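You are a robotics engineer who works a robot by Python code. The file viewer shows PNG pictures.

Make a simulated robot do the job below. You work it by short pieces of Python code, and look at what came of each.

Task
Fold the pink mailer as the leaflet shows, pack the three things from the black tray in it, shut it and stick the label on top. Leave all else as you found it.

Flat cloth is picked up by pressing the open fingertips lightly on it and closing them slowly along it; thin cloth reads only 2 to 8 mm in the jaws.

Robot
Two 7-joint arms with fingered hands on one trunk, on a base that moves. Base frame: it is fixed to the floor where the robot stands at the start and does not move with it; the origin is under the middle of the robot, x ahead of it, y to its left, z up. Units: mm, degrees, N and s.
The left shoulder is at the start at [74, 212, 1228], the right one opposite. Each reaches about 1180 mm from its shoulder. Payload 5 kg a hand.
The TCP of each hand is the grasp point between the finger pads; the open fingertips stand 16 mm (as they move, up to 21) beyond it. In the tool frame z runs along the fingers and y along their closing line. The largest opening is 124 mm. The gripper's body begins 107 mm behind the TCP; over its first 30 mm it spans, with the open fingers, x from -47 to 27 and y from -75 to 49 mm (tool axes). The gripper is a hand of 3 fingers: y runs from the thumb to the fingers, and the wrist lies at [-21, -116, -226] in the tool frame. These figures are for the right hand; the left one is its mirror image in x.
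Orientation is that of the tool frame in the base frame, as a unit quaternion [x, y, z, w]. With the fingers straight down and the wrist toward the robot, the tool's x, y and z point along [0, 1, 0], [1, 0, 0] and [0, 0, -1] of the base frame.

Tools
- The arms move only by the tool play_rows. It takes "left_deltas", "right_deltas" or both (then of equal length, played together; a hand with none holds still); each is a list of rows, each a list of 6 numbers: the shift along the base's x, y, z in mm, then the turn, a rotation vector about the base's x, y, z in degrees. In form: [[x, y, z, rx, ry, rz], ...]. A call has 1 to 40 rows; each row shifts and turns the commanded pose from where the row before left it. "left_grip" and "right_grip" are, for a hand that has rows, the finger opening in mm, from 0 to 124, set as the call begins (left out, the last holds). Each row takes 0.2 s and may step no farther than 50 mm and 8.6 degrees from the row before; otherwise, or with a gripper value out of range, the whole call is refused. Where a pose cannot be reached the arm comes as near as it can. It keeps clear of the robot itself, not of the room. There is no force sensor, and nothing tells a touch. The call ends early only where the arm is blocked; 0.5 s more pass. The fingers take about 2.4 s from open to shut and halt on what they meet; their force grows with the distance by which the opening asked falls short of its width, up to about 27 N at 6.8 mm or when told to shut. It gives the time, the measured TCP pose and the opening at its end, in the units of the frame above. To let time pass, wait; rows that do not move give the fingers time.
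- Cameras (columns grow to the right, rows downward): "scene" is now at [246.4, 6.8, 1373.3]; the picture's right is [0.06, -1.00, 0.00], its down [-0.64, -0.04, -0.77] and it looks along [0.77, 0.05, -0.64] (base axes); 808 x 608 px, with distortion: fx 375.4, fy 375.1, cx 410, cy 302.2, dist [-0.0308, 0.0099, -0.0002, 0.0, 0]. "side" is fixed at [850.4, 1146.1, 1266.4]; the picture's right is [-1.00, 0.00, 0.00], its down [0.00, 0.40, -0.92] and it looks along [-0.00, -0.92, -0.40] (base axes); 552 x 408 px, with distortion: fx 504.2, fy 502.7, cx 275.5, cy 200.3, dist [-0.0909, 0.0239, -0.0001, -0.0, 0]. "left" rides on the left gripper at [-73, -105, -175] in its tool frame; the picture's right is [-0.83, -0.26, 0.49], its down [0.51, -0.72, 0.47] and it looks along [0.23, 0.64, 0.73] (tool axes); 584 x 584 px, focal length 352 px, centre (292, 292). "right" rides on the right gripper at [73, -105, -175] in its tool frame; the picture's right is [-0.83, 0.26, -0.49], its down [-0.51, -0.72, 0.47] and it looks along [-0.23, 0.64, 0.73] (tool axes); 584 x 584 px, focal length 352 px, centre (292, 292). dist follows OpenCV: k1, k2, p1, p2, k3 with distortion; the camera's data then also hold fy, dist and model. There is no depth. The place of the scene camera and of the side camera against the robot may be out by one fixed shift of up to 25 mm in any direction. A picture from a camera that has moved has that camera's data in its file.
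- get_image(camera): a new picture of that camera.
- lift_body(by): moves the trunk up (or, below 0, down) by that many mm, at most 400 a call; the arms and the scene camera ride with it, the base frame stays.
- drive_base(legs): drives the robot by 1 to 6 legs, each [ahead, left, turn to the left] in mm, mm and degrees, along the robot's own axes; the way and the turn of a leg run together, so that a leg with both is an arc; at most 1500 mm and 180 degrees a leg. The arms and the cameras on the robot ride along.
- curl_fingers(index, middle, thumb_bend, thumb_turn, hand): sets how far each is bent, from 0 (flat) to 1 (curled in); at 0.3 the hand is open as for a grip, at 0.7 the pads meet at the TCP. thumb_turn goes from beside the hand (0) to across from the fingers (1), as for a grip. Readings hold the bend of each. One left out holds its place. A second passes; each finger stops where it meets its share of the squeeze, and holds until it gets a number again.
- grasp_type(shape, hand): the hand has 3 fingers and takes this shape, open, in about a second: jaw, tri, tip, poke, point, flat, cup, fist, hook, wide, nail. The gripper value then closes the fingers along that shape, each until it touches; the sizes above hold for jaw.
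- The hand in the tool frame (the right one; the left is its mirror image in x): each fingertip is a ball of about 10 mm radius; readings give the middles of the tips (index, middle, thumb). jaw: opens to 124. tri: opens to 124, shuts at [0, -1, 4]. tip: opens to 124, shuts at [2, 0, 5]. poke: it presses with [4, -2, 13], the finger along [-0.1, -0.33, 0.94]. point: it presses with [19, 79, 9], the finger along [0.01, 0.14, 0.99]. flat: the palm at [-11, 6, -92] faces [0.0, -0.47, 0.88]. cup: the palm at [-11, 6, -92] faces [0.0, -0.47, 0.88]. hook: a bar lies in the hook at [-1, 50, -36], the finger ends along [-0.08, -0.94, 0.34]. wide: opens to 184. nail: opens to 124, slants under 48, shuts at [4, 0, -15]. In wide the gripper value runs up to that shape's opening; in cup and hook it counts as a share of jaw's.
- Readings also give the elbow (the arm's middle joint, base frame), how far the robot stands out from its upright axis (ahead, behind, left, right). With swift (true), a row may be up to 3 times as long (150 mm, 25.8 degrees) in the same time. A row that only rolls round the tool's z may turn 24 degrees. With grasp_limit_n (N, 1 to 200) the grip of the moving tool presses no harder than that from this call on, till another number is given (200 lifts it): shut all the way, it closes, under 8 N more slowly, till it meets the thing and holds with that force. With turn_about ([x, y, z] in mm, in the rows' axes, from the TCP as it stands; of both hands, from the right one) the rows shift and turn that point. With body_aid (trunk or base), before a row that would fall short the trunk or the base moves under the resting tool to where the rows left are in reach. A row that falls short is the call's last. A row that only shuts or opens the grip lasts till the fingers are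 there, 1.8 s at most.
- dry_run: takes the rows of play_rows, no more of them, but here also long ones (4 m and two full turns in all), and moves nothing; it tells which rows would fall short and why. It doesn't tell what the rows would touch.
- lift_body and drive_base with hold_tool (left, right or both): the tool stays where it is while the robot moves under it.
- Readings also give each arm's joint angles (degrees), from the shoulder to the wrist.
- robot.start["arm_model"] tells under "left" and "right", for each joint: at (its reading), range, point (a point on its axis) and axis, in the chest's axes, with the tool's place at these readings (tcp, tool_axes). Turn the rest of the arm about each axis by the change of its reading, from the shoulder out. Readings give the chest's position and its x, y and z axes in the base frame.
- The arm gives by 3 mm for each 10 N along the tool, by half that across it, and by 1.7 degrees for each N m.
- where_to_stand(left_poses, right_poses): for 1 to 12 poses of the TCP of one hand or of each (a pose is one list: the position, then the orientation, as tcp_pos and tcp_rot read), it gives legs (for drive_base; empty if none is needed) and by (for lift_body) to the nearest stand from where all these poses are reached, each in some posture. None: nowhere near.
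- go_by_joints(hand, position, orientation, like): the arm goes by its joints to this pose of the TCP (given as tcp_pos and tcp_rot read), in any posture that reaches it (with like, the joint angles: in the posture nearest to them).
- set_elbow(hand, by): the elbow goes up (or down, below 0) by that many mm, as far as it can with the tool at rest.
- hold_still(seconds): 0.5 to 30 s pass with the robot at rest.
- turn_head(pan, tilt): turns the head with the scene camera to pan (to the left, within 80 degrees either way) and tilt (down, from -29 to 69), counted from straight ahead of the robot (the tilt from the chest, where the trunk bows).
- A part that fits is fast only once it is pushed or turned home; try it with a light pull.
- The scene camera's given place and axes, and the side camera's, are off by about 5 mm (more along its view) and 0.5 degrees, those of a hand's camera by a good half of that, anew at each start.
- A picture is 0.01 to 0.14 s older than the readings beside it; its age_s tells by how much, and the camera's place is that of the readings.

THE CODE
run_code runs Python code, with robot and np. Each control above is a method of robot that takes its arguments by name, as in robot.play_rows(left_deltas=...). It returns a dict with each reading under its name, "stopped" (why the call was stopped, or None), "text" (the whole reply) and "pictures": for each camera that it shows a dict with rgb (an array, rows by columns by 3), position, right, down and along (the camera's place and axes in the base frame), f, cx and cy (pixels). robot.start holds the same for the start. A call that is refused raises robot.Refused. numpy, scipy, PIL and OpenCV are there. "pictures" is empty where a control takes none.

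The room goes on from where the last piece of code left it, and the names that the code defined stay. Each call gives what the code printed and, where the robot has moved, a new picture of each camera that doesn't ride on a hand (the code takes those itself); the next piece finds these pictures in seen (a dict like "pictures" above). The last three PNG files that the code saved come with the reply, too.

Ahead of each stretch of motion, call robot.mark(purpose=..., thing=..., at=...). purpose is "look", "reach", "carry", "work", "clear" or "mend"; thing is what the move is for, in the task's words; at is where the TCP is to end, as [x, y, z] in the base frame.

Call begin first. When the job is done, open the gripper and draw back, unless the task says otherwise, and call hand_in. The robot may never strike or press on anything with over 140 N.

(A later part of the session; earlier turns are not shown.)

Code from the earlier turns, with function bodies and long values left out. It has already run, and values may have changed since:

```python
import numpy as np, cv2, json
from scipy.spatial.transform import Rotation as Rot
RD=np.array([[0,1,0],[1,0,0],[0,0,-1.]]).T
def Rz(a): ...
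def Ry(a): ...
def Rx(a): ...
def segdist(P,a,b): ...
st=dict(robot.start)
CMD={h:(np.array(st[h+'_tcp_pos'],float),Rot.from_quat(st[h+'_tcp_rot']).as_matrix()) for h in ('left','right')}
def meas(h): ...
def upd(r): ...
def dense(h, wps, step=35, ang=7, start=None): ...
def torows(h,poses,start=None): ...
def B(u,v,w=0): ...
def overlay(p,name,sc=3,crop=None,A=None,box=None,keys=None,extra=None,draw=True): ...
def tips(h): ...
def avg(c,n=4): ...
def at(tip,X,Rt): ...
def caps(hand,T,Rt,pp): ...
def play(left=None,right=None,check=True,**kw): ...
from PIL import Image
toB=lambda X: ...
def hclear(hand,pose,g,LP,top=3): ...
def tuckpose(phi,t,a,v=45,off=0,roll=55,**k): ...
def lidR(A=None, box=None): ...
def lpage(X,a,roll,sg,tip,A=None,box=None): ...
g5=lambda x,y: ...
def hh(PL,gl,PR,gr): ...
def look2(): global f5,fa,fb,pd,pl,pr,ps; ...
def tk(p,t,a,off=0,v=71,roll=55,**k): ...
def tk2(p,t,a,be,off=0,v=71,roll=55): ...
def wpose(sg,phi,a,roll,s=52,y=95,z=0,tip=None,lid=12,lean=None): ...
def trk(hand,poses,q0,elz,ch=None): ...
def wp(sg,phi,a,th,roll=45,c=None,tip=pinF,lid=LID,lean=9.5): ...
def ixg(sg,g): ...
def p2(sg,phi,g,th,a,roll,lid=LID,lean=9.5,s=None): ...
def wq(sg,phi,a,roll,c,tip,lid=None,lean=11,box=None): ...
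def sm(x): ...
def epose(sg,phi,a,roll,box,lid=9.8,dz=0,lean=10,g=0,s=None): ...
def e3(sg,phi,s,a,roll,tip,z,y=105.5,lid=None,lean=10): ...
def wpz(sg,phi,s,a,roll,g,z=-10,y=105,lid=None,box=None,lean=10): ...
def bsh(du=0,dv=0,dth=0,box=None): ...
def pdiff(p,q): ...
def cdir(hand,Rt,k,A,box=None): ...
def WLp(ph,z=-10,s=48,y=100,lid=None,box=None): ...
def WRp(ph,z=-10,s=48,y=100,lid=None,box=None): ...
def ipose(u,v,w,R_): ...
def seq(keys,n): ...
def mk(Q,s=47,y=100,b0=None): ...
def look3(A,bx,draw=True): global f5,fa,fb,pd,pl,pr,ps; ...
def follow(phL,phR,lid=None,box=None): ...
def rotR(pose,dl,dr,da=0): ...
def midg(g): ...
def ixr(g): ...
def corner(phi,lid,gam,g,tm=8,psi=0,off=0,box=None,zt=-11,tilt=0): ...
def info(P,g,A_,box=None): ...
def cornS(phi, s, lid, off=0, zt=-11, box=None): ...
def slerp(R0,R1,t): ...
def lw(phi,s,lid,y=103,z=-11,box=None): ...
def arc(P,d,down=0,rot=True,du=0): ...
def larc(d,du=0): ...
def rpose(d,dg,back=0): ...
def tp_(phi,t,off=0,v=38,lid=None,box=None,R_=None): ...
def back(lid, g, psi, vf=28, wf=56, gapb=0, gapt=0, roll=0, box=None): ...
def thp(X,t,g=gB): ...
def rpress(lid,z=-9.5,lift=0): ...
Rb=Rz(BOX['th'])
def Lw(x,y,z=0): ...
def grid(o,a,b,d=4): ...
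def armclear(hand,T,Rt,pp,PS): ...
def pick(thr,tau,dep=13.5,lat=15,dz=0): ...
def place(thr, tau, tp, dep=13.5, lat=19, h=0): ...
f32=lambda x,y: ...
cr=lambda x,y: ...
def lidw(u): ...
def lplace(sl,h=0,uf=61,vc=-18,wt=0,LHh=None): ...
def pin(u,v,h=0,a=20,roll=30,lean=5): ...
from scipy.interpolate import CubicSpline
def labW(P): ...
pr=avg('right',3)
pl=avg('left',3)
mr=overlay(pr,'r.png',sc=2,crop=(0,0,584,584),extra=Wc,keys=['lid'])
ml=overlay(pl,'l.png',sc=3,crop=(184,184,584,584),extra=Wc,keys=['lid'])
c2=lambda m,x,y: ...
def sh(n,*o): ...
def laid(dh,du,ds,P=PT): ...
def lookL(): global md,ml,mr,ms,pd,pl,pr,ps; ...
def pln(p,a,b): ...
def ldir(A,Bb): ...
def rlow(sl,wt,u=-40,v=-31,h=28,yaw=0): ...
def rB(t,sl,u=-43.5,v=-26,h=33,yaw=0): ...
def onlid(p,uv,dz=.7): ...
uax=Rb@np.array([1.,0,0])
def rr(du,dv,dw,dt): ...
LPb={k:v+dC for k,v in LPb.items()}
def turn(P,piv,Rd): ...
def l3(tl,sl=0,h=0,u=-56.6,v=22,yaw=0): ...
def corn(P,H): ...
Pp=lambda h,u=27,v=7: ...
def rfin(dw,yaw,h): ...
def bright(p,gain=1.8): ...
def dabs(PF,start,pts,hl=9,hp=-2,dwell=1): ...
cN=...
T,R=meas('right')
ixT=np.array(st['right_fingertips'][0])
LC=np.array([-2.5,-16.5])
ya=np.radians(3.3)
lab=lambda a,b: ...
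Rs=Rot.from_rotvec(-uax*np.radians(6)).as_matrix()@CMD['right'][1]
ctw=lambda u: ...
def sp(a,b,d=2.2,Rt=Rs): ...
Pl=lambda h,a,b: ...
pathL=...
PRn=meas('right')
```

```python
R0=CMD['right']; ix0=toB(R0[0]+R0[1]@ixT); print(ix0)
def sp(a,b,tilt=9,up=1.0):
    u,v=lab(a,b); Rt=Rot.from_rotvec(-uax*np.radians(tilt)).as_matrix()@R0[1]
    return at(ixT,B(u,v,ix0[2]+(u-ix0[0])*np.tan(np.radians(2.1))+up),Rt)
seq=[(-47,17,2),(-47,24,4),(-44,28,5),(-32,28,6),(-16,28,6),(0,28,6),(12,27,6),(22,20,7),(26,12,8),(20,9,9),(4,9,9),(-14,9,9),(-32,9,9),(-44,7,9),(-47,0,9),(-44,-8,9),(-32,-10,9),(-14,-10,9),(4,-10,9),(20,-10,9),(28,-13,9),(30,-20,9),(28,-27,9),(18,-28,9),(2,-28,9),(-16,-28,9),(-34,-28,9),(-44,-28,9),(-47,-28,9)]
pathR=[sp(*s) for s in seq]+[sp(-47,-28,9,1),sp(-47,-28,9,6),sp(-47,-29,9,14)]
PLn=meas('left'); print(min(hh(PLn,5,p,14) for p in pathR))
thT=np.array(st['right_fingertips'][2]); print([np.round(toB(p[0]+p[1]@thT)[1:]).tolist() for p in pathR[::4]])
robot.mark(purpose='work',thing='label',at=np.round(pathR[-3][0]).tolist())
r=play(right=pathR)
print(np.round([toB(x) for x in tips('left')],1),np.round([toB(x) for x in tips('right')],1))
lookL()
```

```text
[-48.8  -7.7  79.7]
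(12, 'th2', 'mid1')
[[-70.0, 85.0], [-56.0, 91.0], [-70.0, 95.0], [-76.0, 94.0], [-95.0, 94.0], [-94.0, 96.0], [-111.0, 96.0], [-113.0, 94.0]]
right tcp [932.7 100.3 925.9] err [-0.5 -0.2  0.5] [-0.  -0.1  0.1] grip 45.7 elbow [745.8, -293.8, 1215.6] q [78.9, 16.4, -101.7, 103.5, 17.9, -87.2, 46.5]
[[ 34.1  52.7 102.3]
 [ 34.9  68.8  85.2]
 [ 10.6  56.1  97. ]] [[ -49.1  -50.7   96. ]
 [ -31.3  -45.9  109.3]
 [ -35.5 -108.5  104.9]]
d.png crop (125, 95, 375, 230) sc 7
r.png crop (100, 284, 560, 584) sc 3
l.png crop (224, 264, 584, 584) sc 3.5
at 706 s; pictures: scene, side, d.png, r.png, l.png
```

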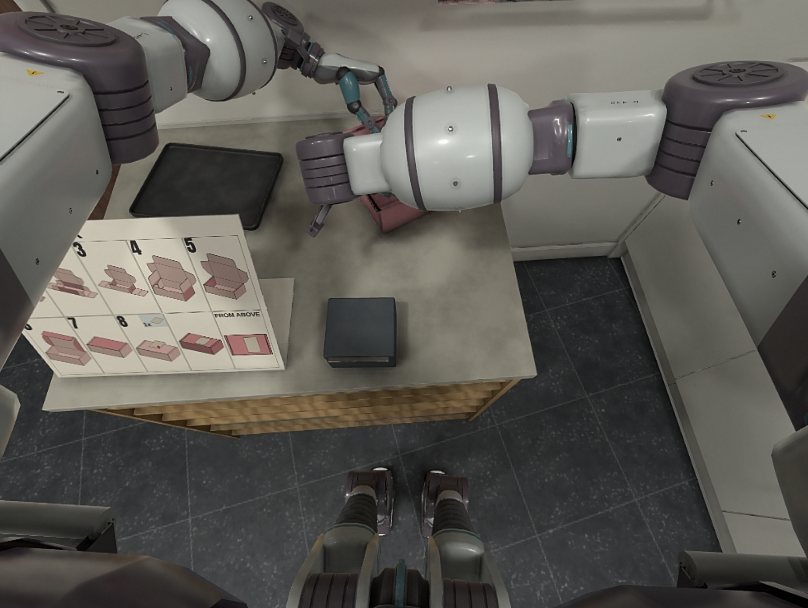

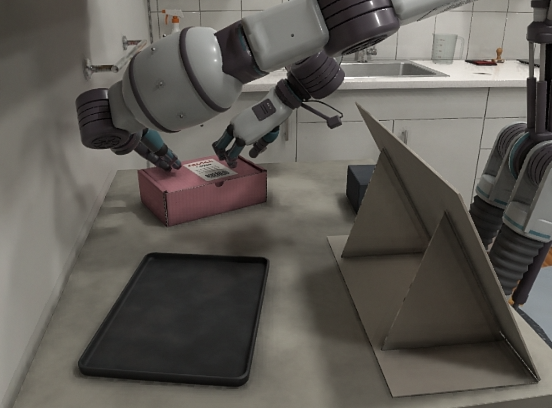

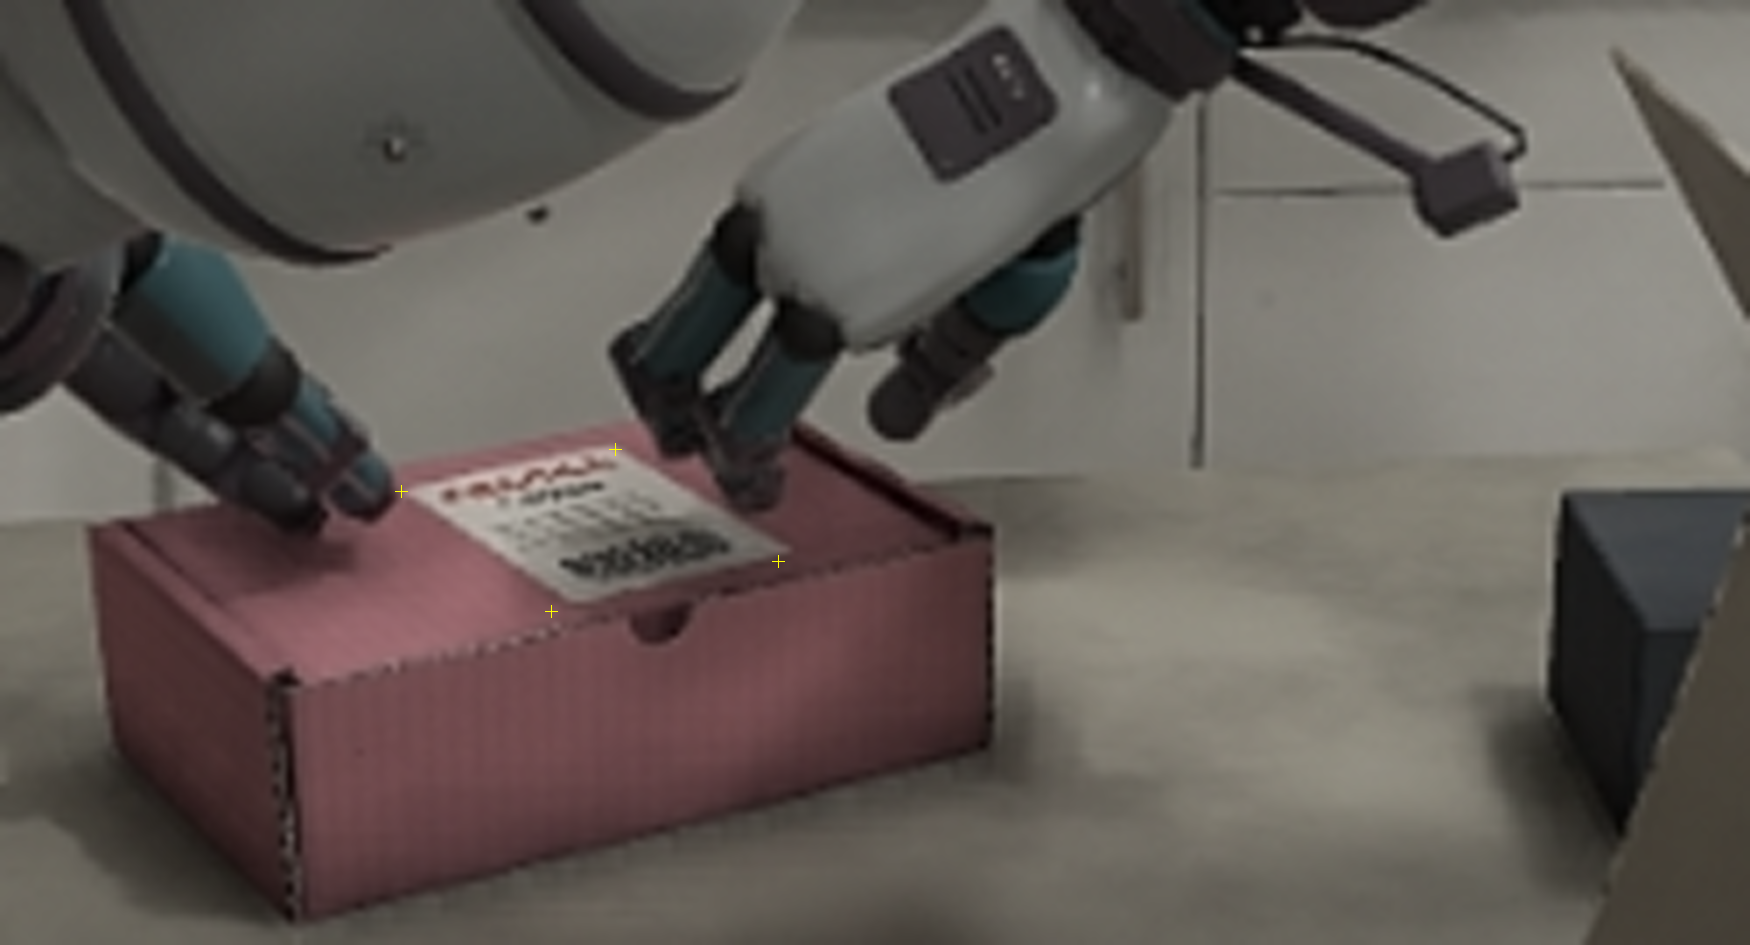

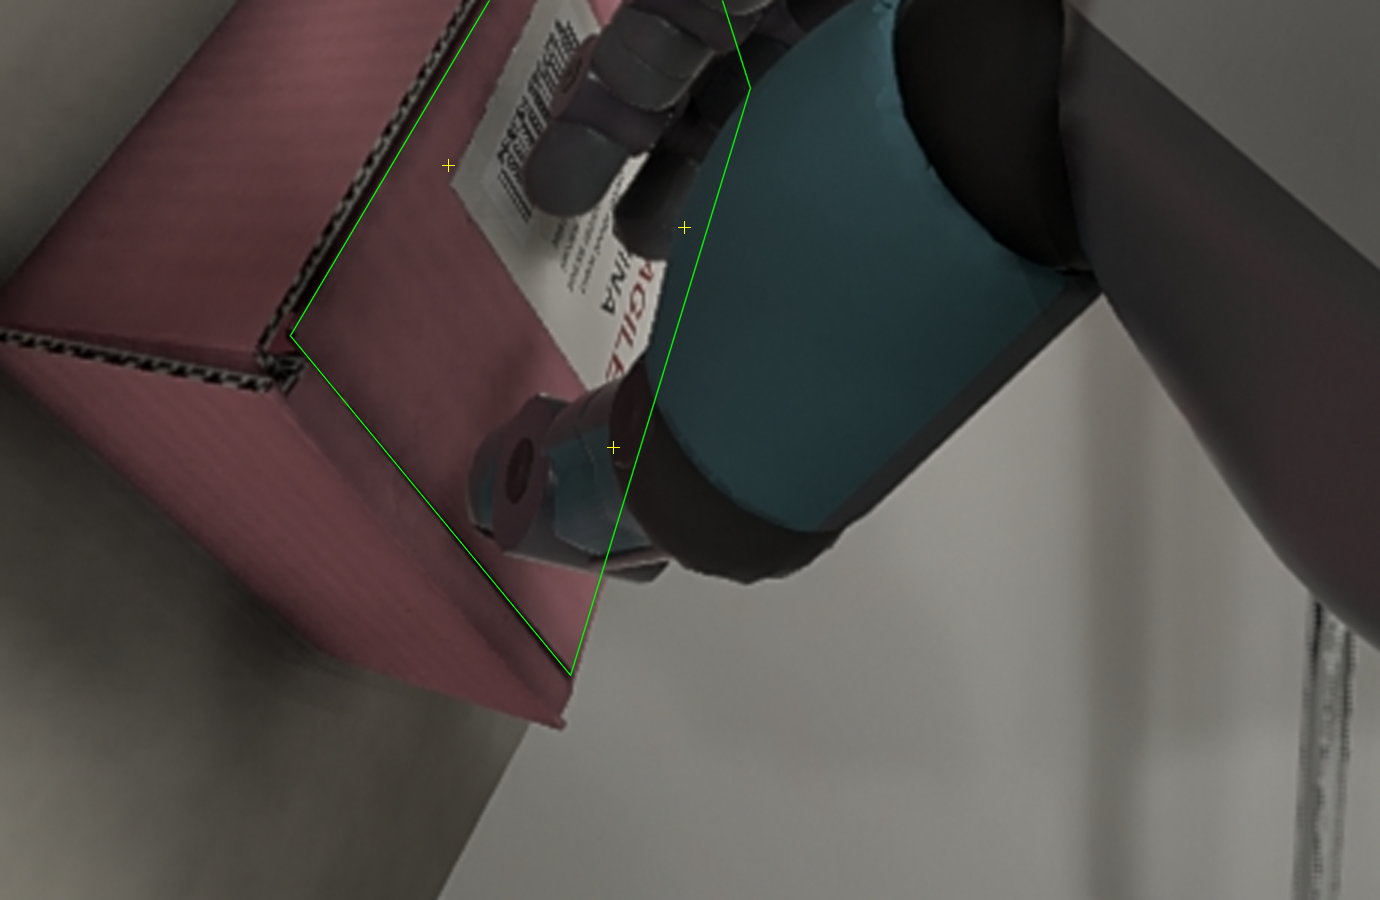

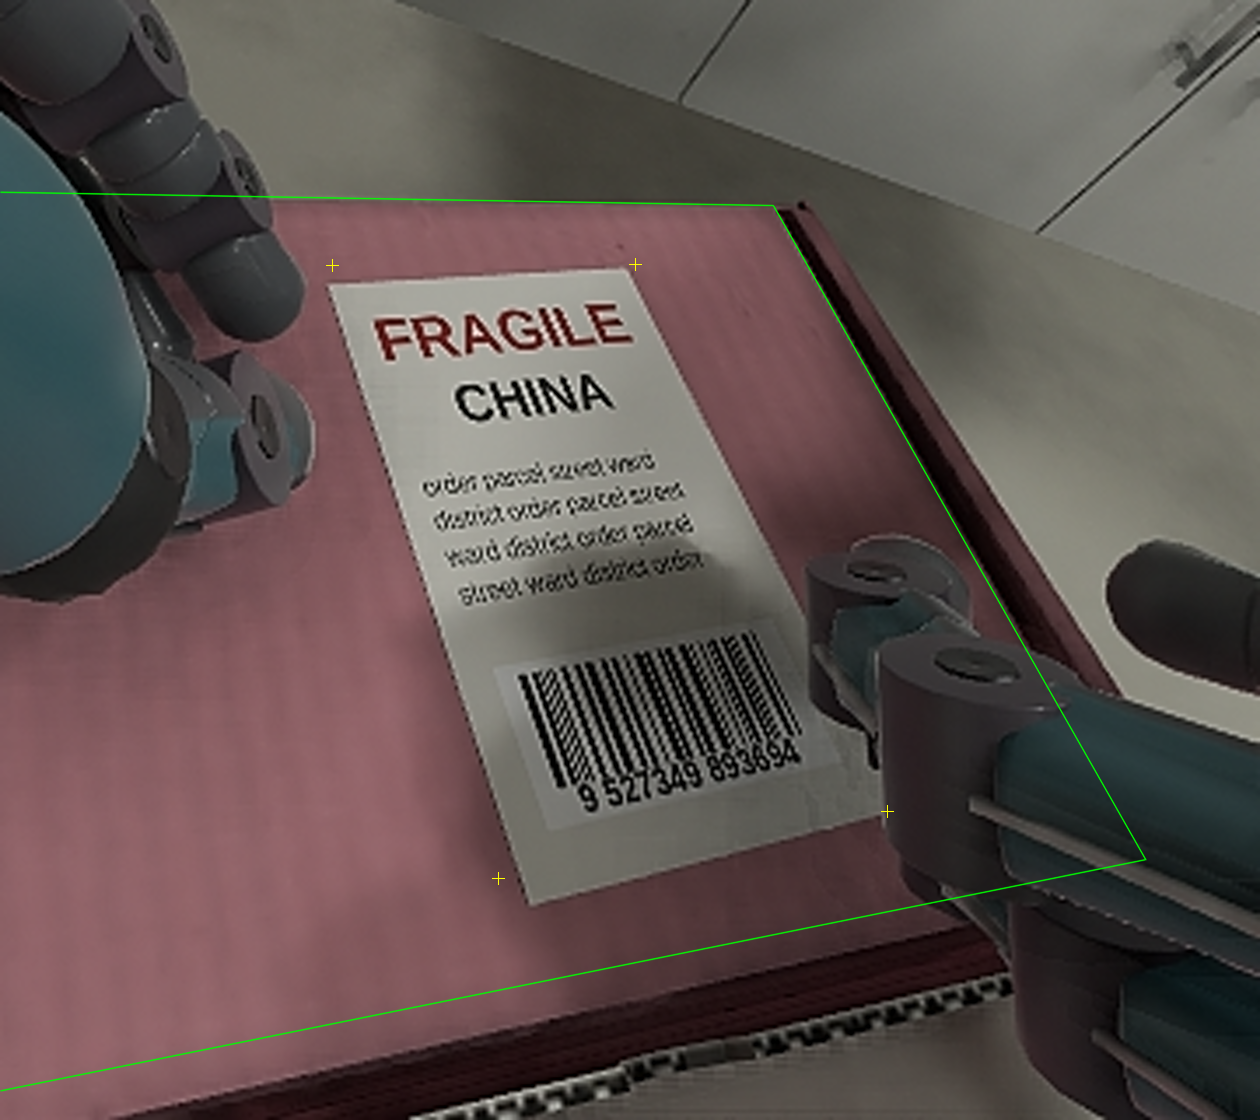

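```python
def smooth(P0,mids,P1,n):
    pts=np.array([P0[0]]+mids+[P1[0]]); d_=np.r_[0,np.cumsum(np.linalg.norm(np.diff(pts,axis=0),axis=1))]; cs=CubicSpline(d_/d_[-1],pts)
    ss=np.linspace(0,1,n+1)[1:]; ss=ss-np.sin(2*np.pi*ss)/(2*np.pi)*.5
    return [(cs(s),slerp(P0[1],P1[1],float(np.clip((s-.08)/.92,0,1)))) for s in ss]
L0=CMD['left']; R0=CMD['right']
Lend=(np.array([1000,340,1010.]),Rb@Ry(-10)@Rz(48)@Rx(-30)@RD)
Rend=(np.array([770,-170,1030.]),Rot.from_rotvec([0,0,np.radians(25)]).as_matrix()@Rot.from_rotvec(uax*np.radians(20)).as_matrix()@R0[1])
pathL=smooth(L0,[L0[0]+[0,4,30],L0[0]+[-12,70,68]],Lend,14)
pathR=smooth(R0,[R0[0]+[-5,-6,30],R0[0]+[-45,-70,75]],Rend,14)
for h,path,el in (('left',pathL,1260),('right',pathR,1180)):
    tr=trk(h,path,st[h+'_joint angles'],el)
    for i,(P,(q,e,pp,c)) in enumerate(zip(path,tr)):
        print(h,np.round(P[0]),np.round(q),round(float(e),1),c,hclear(h,P,min(100,(5 if h=='left' else 45)+i*10),LPb,1))
    rows=np.array(torows(h,path)); print(np.linalg.norm(rows[:,:3],axis=1).max(),np.linalg.norm(rows[:,3:],axis=1).max())
print(robot.dry_run(left_deltas=torows('left',pathL),right_deltas=torows('right',pathR))['text'][:400])
```

```text
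left [1076.  109.  927.] [  85.   19. -116.   34.  -10.   70.  129.] 0.0 {'leaf': (110, 'upper'), 'shelf': (73, 'bulb')} [(6.7, 'mid3', 'lid')]
left [1076.  111.  939.] [  85.   21. -111.   36.  -16.   70.  132.] 0.0 {'leaf': (111, 'upper'), 'shelf': (66, 'bulb')} [(18.4, 'mid3', 'lid')]
left [1075.  117.  952.] [  84.   26. -103.   43.  -24.   66.  137.] 0.0 {'leaf': (109, 'upper'), 'shelf': (61, 'bulb')} [(31.6, 'mid3', 'lid')]
left [1073.  130.  965.] [ 83.  30. -97.  50. -30.  62. 142.] 0.0 {'leaf': (106, 'upper'), 'shelf': (58, 'bulb')} [(45.1, 'mid3', 'lid')]
left [1069.  152.  976.] [ 82.  36. -93.  57. -35.  58. 147.] 0.0 {'leaf': (104, 'upper'), 'shelf': (57, 'bulb')} [(57.4, 'mid3', 'lid')]
left [1063.  184.  984.] [ 80.  41. -90.  63. -39.  53. 151.] 0.0 {'leaf': (104, 'upper'), 'shelf': (58, 'bulb')} [(67.2, 'mid3', 'lid')]
left [1054.  221.  989.] [ 78.  47. -87.  69. -42.  49. 154.] 0.0 {'leaf': (106, 'fore'), 'shelf': (67, 'bulb')} [(76.0, 'mid3', 'F')]
left [1044.  259.  991.] [ 76.  52. -84.  73. -45.  45. 157.] 0.0 {'leaf': (99, 'fore'), 'shelf': (82, 'bulb')} [(77.8, 'mid3', 'F')]
left [1034.  291.  993.] [ 73.  56. -81.  78. -48.  42. 160.] 0.0 {'leaf': (84, 'bulb'), 'shelf': (100, 'wrist')} [(92.3, 'mid3', 'F')]
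left [1024.  315.  995.] [ 71.  60. -79.  81. -51.  38. 164.] 0.0 {'leaf': (69, 'bulb'), 'shelf': (99, 'wrist')} [(109.6, 'mid3', 'F')]
left [1016.  329.  998.] [ 68.  63. -76.  85. -55.  35. 168.] 0.0 {'leaf': (57, 'bulb'), 'shelf': (100, 'wrist')} [(123.2, 'ix3', 'F')]
left [1009.  337. 1002.] [ 66.  65. -73.  88. -58.  33. 172.] 0.0 {'leaf': (52, 'bulb'), 'shelf': (102, 'wrist')} [(132.6, 'ix3', 'F')]
left [1004.  340. 1006.] [ 73.  67. -83.  90. -55.  28. 172.] 0.1 {'leaf': (61, 'bulb'), 'shelf': (104, 'wrist')} [(139.3, 'ix3', 'F')]
left [1000.  340. 1010.] [ 80.  68. -93.  92. -52.  23. 172.] 0.1 {'leaf': (70, 'bulb'), 'shelf': (105, 'wrist')} [(144.3, 'ix3', 'F')]
39.079888729916696 5.177661071054711
right [932.  99. 939.] [ 73.  17. -94. 104.  14. -90.  40.] 0.0 {'leaf': (90, 'cam')} [(25.3, 'ix3', 'lid')]
right [929.  95. 953.] [ 73.  18. -92. 106.  14. -91.  38.] 0.0 {'leaf': (88, 'cam')} [(39.2, 'ix3', 'lid')]
right [923.  87. 968.] [ 73.  20. -91. 110.  13. -91.  37.] 0.0 {'leaf': (97, 'cam')} [(55.0, 'ix3', 'lid')]
right [913.  71. 984.] [ 72.  24. -89. 114.  12. -91.  36.] 0.0 {'leaf': (116, 'cam')} [(71.0, 'ix3', 'lid')]
right [897.  45. 996.] [ 71.  28. -89. 120.  10. -89.  35.] 0.0 {} [(85.1, 'ix3', 'lid')]
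right [ 875.    9. 1005.] [ 69.  35. -88. 127.   8. -86.  34.] 0.0 {} [(91.2, 'ix3', 'tR')]
right [ 851.  -32. 1009.] [ 66.  43. -87. 133.   4. -81.  33.] 0.0 {} [(101.3, 'ix3', 'tR')]
right [ 826.  -74. 1010.] [ 61.  51. -83. 138.   1. -74.  31.] 0.0 {} [(122.6, 'ix3', 'tR')]
right [ 805. -110. 1011.] [ 52.  59. -77. 141.  -3. -66.  28.] 0.0 {} [(148.8, 'ix3', 'tR')]
right [ 789. -137. 1013.] [ 40.  64. -66. 143.  -4. -58.  25.] 0.0 {} [(172.2, 'ix3', 'tR')]
right [ 779. -154. 1016.] [ 28.  67. -54. 144.  -4. -51.  22.] 2.8 {} [(189.7, 'ix3', 'tR')]
right [ 774. -163. 1021.] [ 19.  68. -45. 144.  -3. -46.  20.] 6.7 {} [(201.6, 'ix3', 'tR')]
right [ 771. -168. 1025.] [ 14.  68. -39. 144.  -2. -42.  18.] 8.8 {} [(209.4, 'ix3', 'tR')]
right [ 770. -170. 1030.] [ 10.  68. -34. 144.  -1. -40.  16.] 10.0 {} [(215.0, 'ix3', 'tR')]
48.487857117193776 3.6757312824093695
right hand would fall short: row 11, 12, 13 (row 11: joint 4 at its end (1 is at the shoulder); short by 8.0 mm and 1.0 degrees; the last pose is in reach with the trunk moved by -550.0 mm; with body_aid the robot looks for a place from which the rows are in reach)
left fingertips at the last pose, as now bent (base frame): [[1008.0, 330.0, 1012.0], [1014.0, 348.0, 997.0], [986.0, 340.0, 1005.0]]
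at 706 s; pictures: scene, side
```

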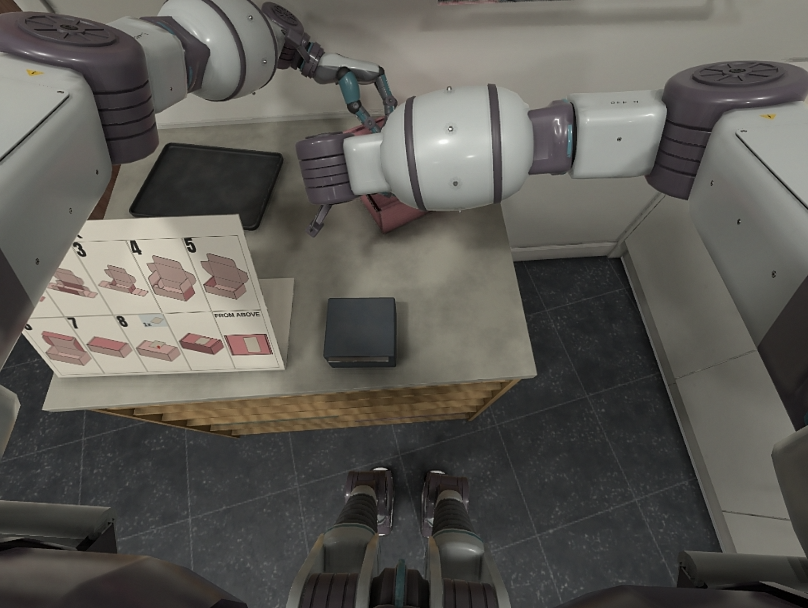

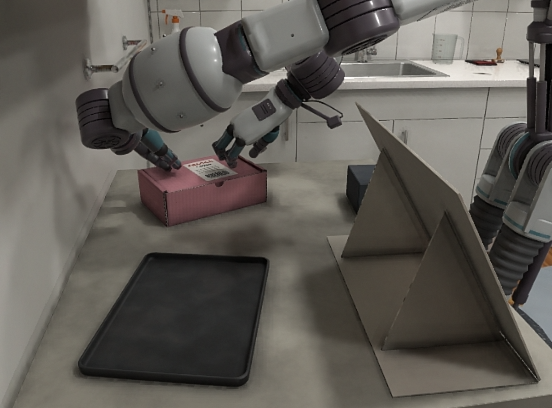

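```python
Lend=(np.array([1050,340,990.]),Rb@Ry(-8)@Rz(36)@Rx(-38)@RD)
Rend=(np.array([880,-190,1010.]),Rot.from_rotvec([0,0,np.radians(25)]).as_matrix()@Rot.from_rotvec(uax*np.radians(30)).as_matrix()@R0[1])
pathL=smooth(L0,[L0[0]+[0,4,26],L0[0]+[-8,70,56]],Lend,14)
pathR=smooth(R0,[R0[0]+[-3,-6,28],R0[0]+[-18,-75,66]],Rend,14)
for h,path,el in (('left',pathL,1260),('right',pathR,1180)):
    tr=trk(h,path,st[h+'_joint angles'],el)
    for i,(P,(q,e,pp,c)) in enumerate(zip(path,tr)):
        if i%2: print(h,np.round(P[0]),np.round(q),round(float(e),1),c,hclear(h,P,min(100,(5 if h=='left' else 45)+i*10),LPb,1),'elbow',np.round(pp[3]))
    rows=np.array(torows(h,path)); print(np.linalg.norm(rows[:,:3],axis=1).max(),np.linalg.norm(rows[:,3:],axis=1).max())
print(robot.dry_run(left_deltas=torows('left',pathL),right_deltas=torows('right',pathR))['text'][:300])
```

```text
left [1076.  111.  937.] [  85.   21. -112.   36.  -15.   70.  131.] 0.0 {'leaf': (111, 'upper'), 'shelf': (67, 'bulb')} [(16.6, 'mid3', 'lid')] elbow [ 746.  372. 1261.]
left [1074.  131.  959.] [  83.   29. -100.   46.  -26.   65.  139.] 0.0 {'leaf': (107, 'upper'), 'shelf': (60, 'bulb')} [(39.4, 'mid3', 'lid')] elbow [ 723.  429. 1260.]
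left [1067.  184.  972.] [ 81.  37. -94.  55. -31.  59. 143.] 0.0 {'leaf': (104, 'upper'), 'shelf': (63, 'bulb')} [(54.8, 'mid3', 'lid')] elbow [ 687.  492. 1260.]
left [1058.  258.  972.] [ 79.  45. -91.  60. -32.  55. 143.] 0.0 {'leaf': (104, 'fore'), 'shelf': (76, 'bulb')} [(62.8, 'mid3', 'F')] elbow [ 643.  547. 1260.]
left [1052.  314.  973.] [ 77.  51. -89.  64. -32.  51. 144.] 0.0 {'leaf': (93, 'fore'), 'shelf': (90, 'bulb')} [(92.0, 'mid3', 'F')] elbow [ 607.  582. 1260.]
left [1050.  336.  980.] [ 75.  55. -86.  67. -33.  48. 146.] 0.0 {'leaf': (88, 'fore'), 'shelf': (98, 'bulb')} [(113.7, 'ix3', 'F')] elbow [ 585.  600. 1260.]
left [1050.  340.  990.] [ 74.  56. -83.  70. -35.  45. 149.] 0.0 {'leaf': (84, 'bulb'), 'shelf': (101, 'bulb')} [(126.0, 'ix3', 'F')] elbow [ 572.  609. 1260.]
37.48037937632825 3.698817056389547
right [931.  95. 951.] [ 73.  18. -92. 106.  14. -91.  38.] 0.0 {'leaf': (89, 'cam')} [(37.4, 'ix3', 'lid')] elbow [ 727. -307. 1180.]
right [924.  68. 978.] [ 72.  24. -90. 113.  11. -88.  37.] 0.0 {} [(66.0, 'th3', 'tR')] elbow [ 711. -355. 1180.]
right [911.   0. 994.] [ 69.  37. -88. 123.   5. -79.  36.] 0.0 {} [(87.7, 'ix3', 'lid')] elbow [ 659. -449. 1181.]
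right [895. -92. 994.] [ 59.  53. -80. 130.  -3. -61.  34.] 0.0 {} [(94.4, 'ix3', 'tR')] elbow [ 554. -554. 1182.]
right [ 884. -159.  994.] [ 41.  64. -64. 130.  -9. -42.  33.] 0.0 {} [(128.0, 'ix3', 'tR')] elbow [ 451. -607. 1182.]
right [ 880. -186. 1000.] [ 28.  66. -50. 129. -12. -31.  34.] 0.0 {} [(153.5, 'ix3', 'tR')] elbow [ 402. -621. 1181.]
right [ 880. -190. 1010.] [ 23.  67. -45. 129. -14. -25.  35.] 0.0 {} [(165.7, 'ix3', 'tR')] elbow [ 386. -624. 1180.]
46.736036506129956 4.476243853747198
every row is in reach
left fingertips at the last pose, as now bent (base frame): [[1055.0, 328.0, 992.0], [1064.0, 343.0, 976.0], [1036.0, 343.0, 985.0]]
right fingertips at the last pose, as now bent (base frame): [[884.0, -175.0, 1009.0], [898.0, -187.0, 1024.0], [866.0, -228.0, 988.0]]
at 706 s; pictures: scene, side
```

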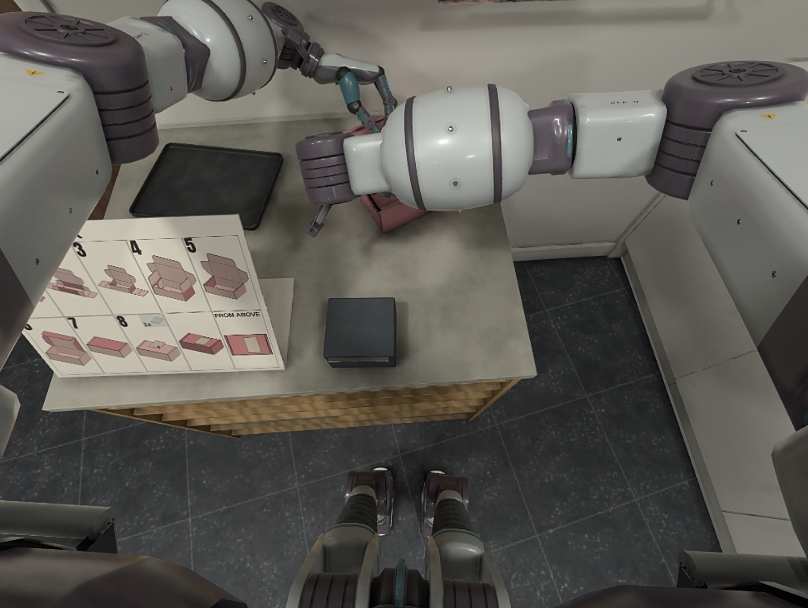

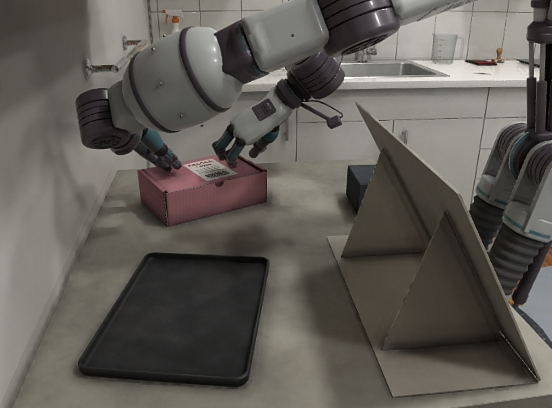

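```python
robot.mark(purpose='clear',thing='mailer',at=np.round(Rend[0]).tolist())
r=play(left=pathL[:2],right=pathR[:2],quiet=True)
if not r['stopped']: r=play(left=pathL[2:],right=pathR[2:],lg=100,rg=100)
ps=avg('scene',5); pd=avg('side',6); pl=avg('left',3); pr=avg('right',3)
ms=overlay(ps,'s.png',sc=9,crop=(320,100,460,240),draw=False)
md=overlay(pd,'d.png',sc=9,crop=(125,135,285,235),draw=False)
ml=overlay(pl,'l.png',sc=2,crop=(0,0,584,584),draw=False)
```

```text
left tcp [1048.3  340.9  989.3] err [-1.7  0.9 -0.7] [ 0.3  0.4 -0. ] grip 100.1 elbow [591.6, 611.3, 1311.1] q [88.2, 56.3, -106.4, 70.7, -16.6, 41.5, 138.5]
right tcp [ 879.7 -190.1 1009.4] err [-0.3 -0.1 -0.6] [-0.2 -0.1 -0.3] grip 102.1 elbow [459.9, -637.9, 1293.8] q [73.3, 72.9, -101.7, 129.6, -36.3, -34.2, 69.1]
s.png crop (320, 100, 460, 240) sc 9
d.png crop (125, 135, 285, 235) sc 9
l.png crop (0, 0, 584, 584) sc 2
at 711 s; pictures: scene, side, s.png, d.png, l.png
```

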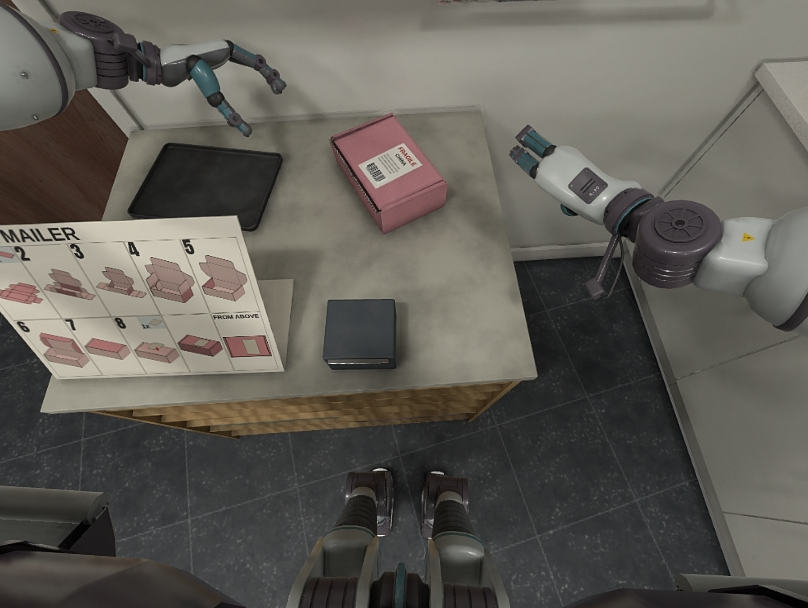

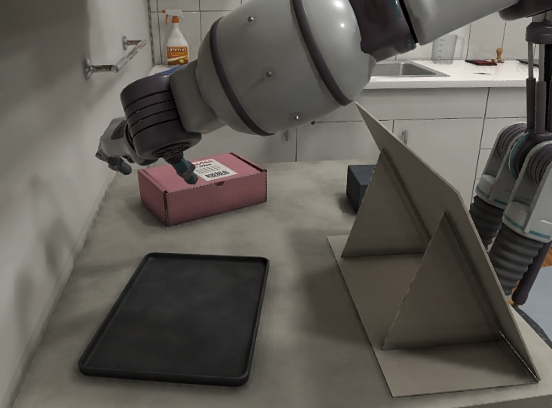

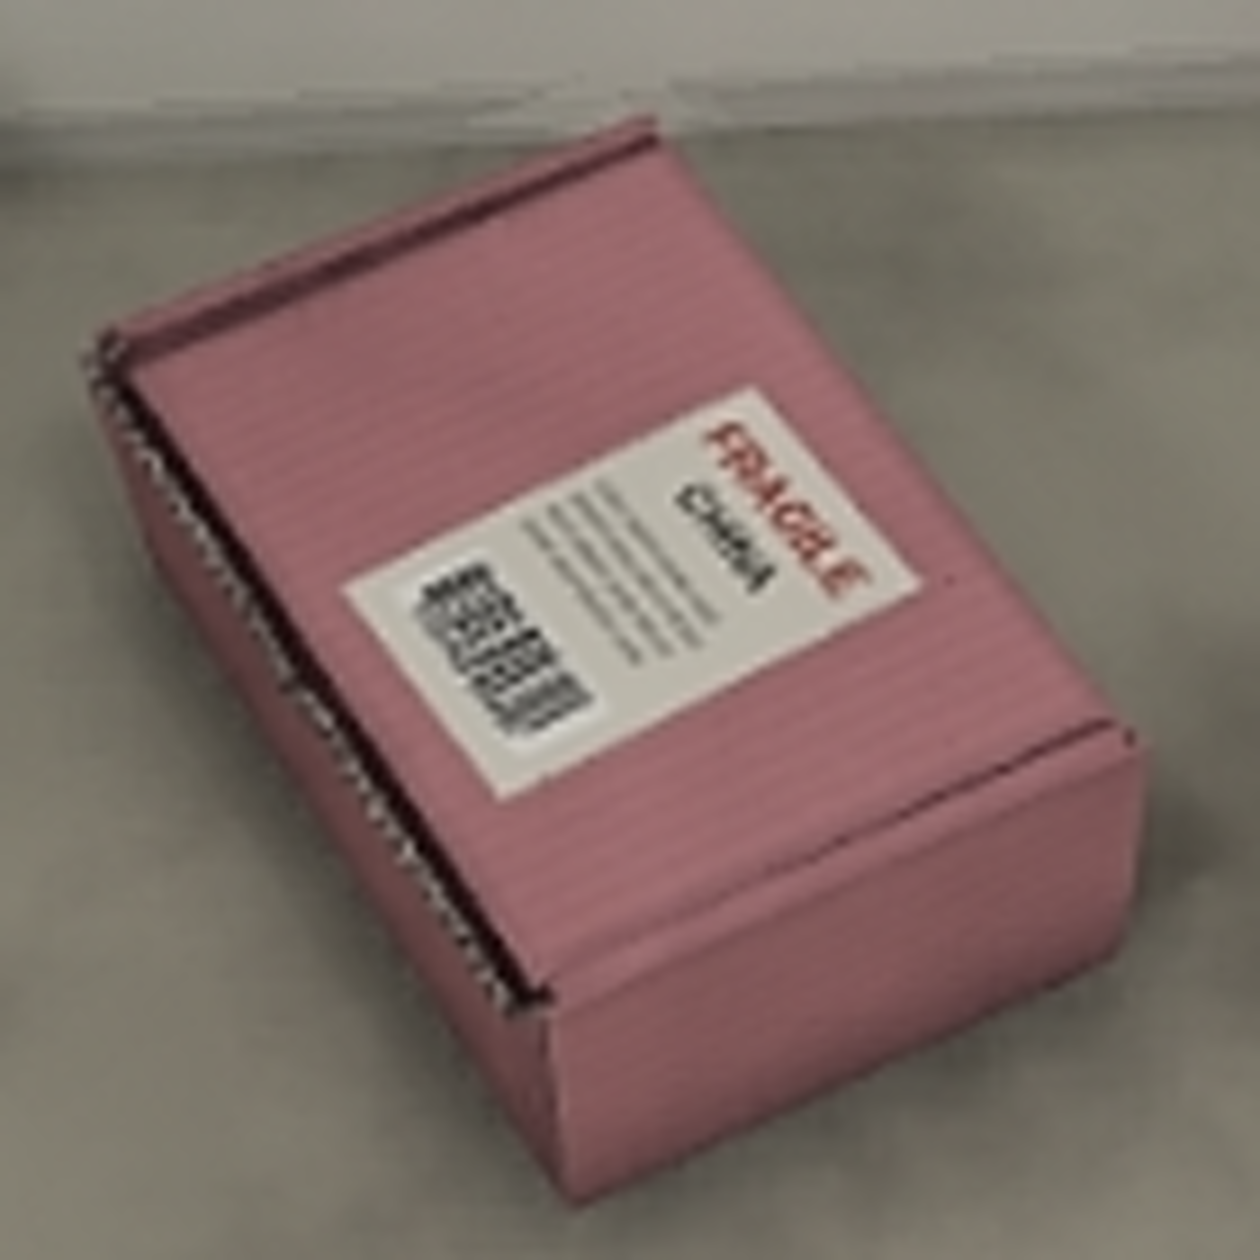

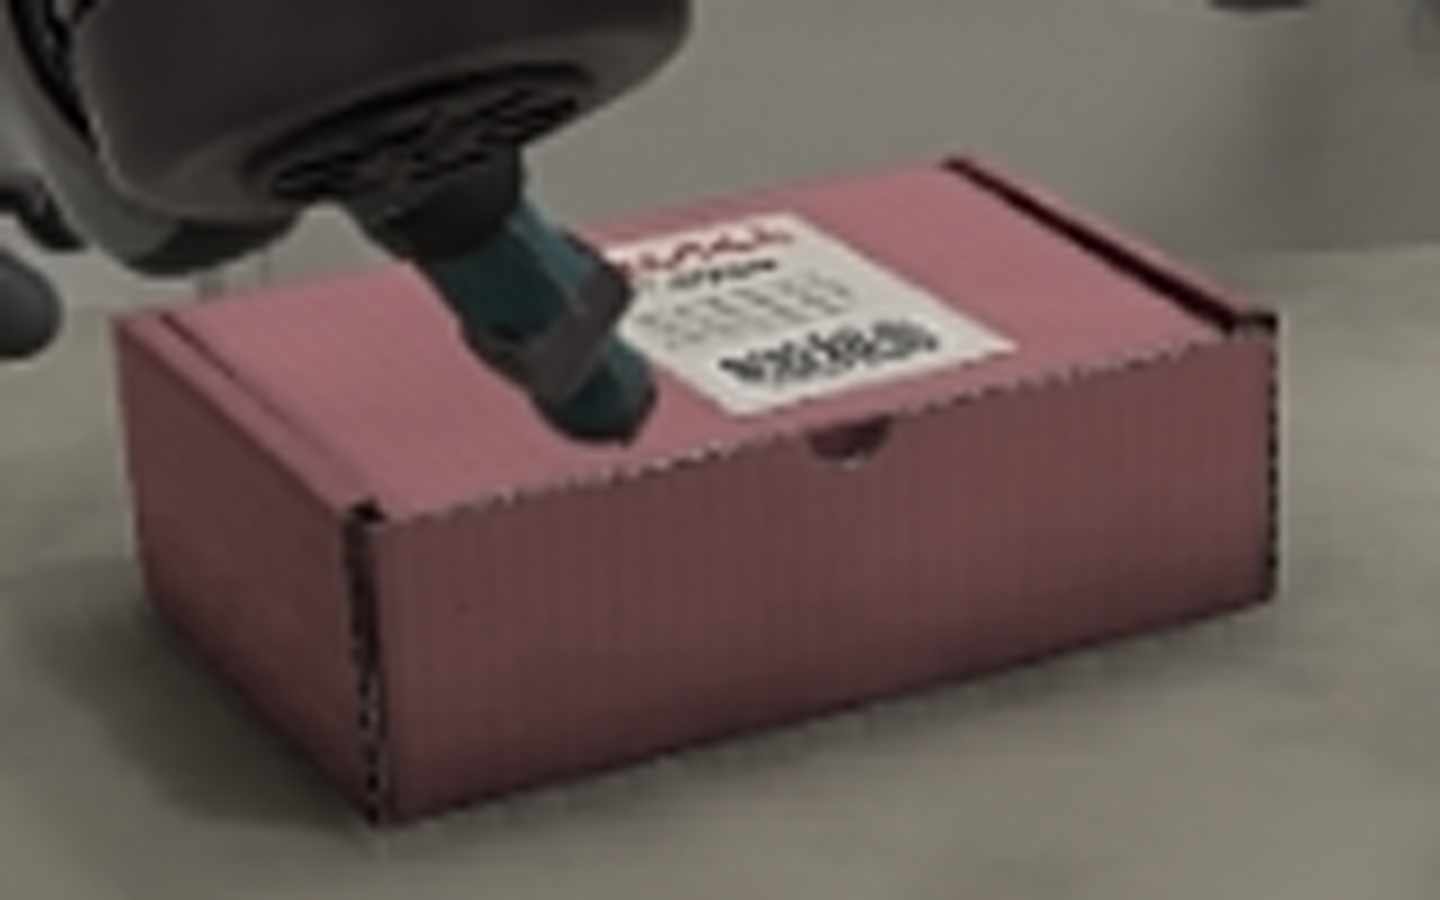

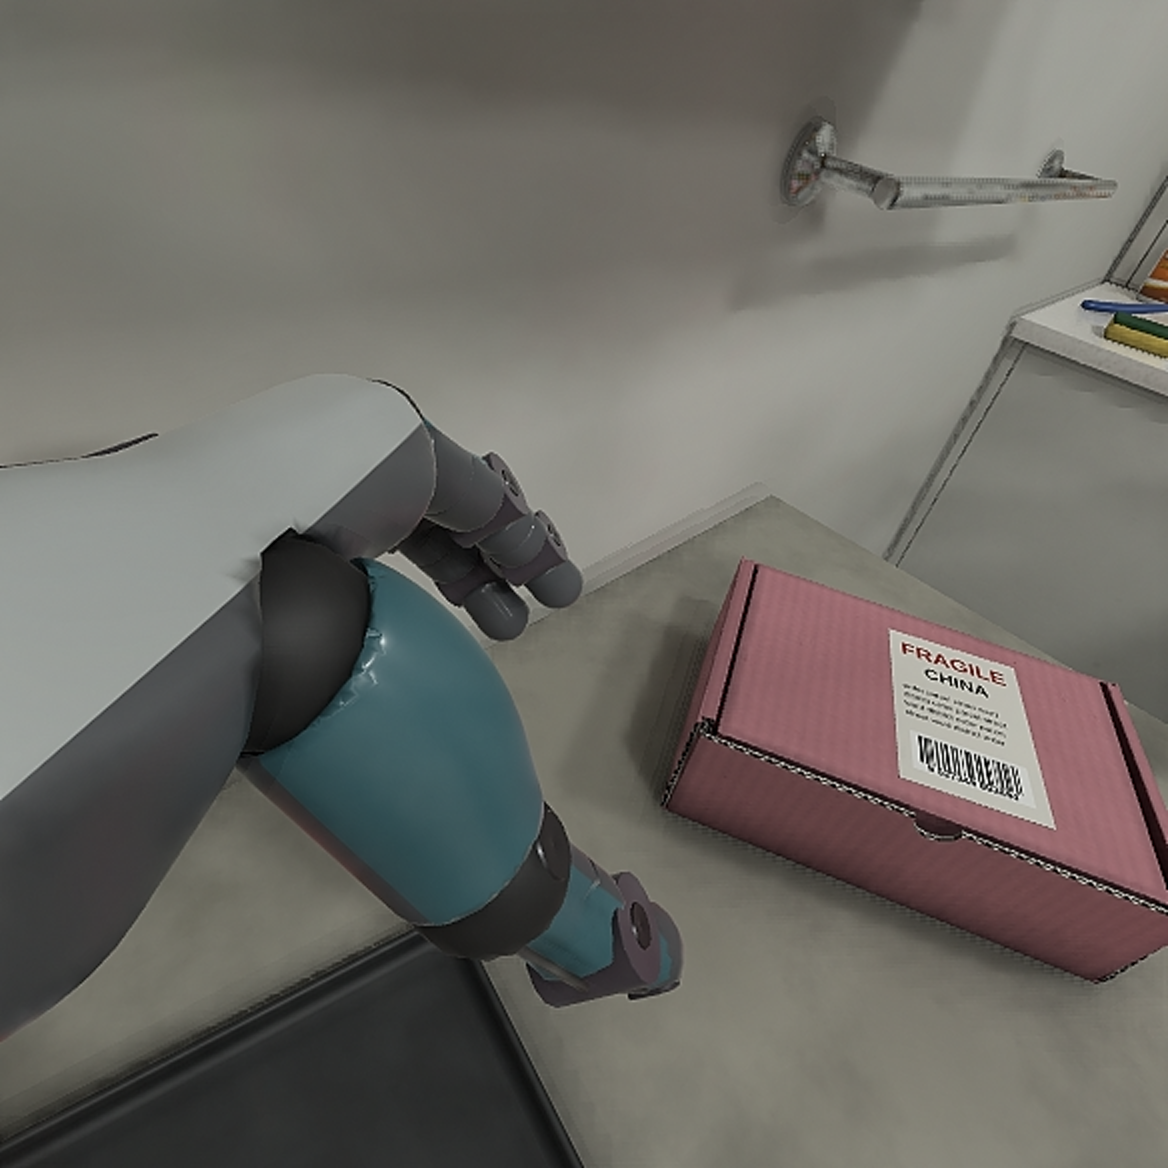

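```python
r=upd(robot.hold_still(seconds=3))
ps2=avg('scene',5); pd2=avg('side',6); pl2=avg('left',4)
print('change in box crop',np.abs(ps2['rgb'][100:240,320:460].astype(float)-ps['rgb'][100:240,320:460]).max(),np.abs(pl2['rgb'][270:500,320:584].astype(float)-pl['rgb'][270:500,320:584]).mean())
C4=np.array([onlid(ps,ms(*p),1) for p in((341,586),(752,385),(925,581),(500,803))]); print(C4, C4.mean(0))
print('lid',[onlid(ps,ms(*p)).tolist() for p in((130,372),(665,138),(1112,722),(545,985))])
C5=np.array([onlid(pl,ml(*p),1) for p in((899,776),(889,629),(1014,668),(1056,829))]); print(C5,C5.mean(0))
s0=robot.start['pictures']['side']['rgb']
Image.fromarray(np.vstack([cv2.resize(s0,None,fx=1.7,fy=1.7),cv2.resize(pd2['rgb'],None,fx=1.7,fy=1.7)])).save('cmp.png')
overlay(ps2,'leaf.png',sc=8,crop=(130,305,290,375),draw=False)
overlay(pl2,'l.png',sc=5,crop=(324,265,584,500),draw=False)
```

```text
change in box crop 21.0 5.346997145366711
[[-61.7  18.6  72.3]
 [ 52.7  25.   76.1]
 [ 58.1 -50.5  76.3]
 [-58.2 -58.6  72.5]] [ -2.3 -16.4  74.3]
lid [[-76.8, 107.9, 71.5], [74.2, 111.2, 76.5], [74.3, -108.8, 76.6], [-72.4, -109.0, 71.7]]
[[-60.8  17.1  72.4]
 [ 52.5  23.2  76.1]
 [ 57.1 -52.9  76.3]
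 [-56.5 -59.1  72.5]] [ -1.9 -17.9  74.3]
leaf.png crop (130, 305, 290, 375) sc 8
l.png crop (324, 265, 584, 500) sc 5
at 714 s; pictures: scene, side, cmp.png, leaf.png, l.png
```

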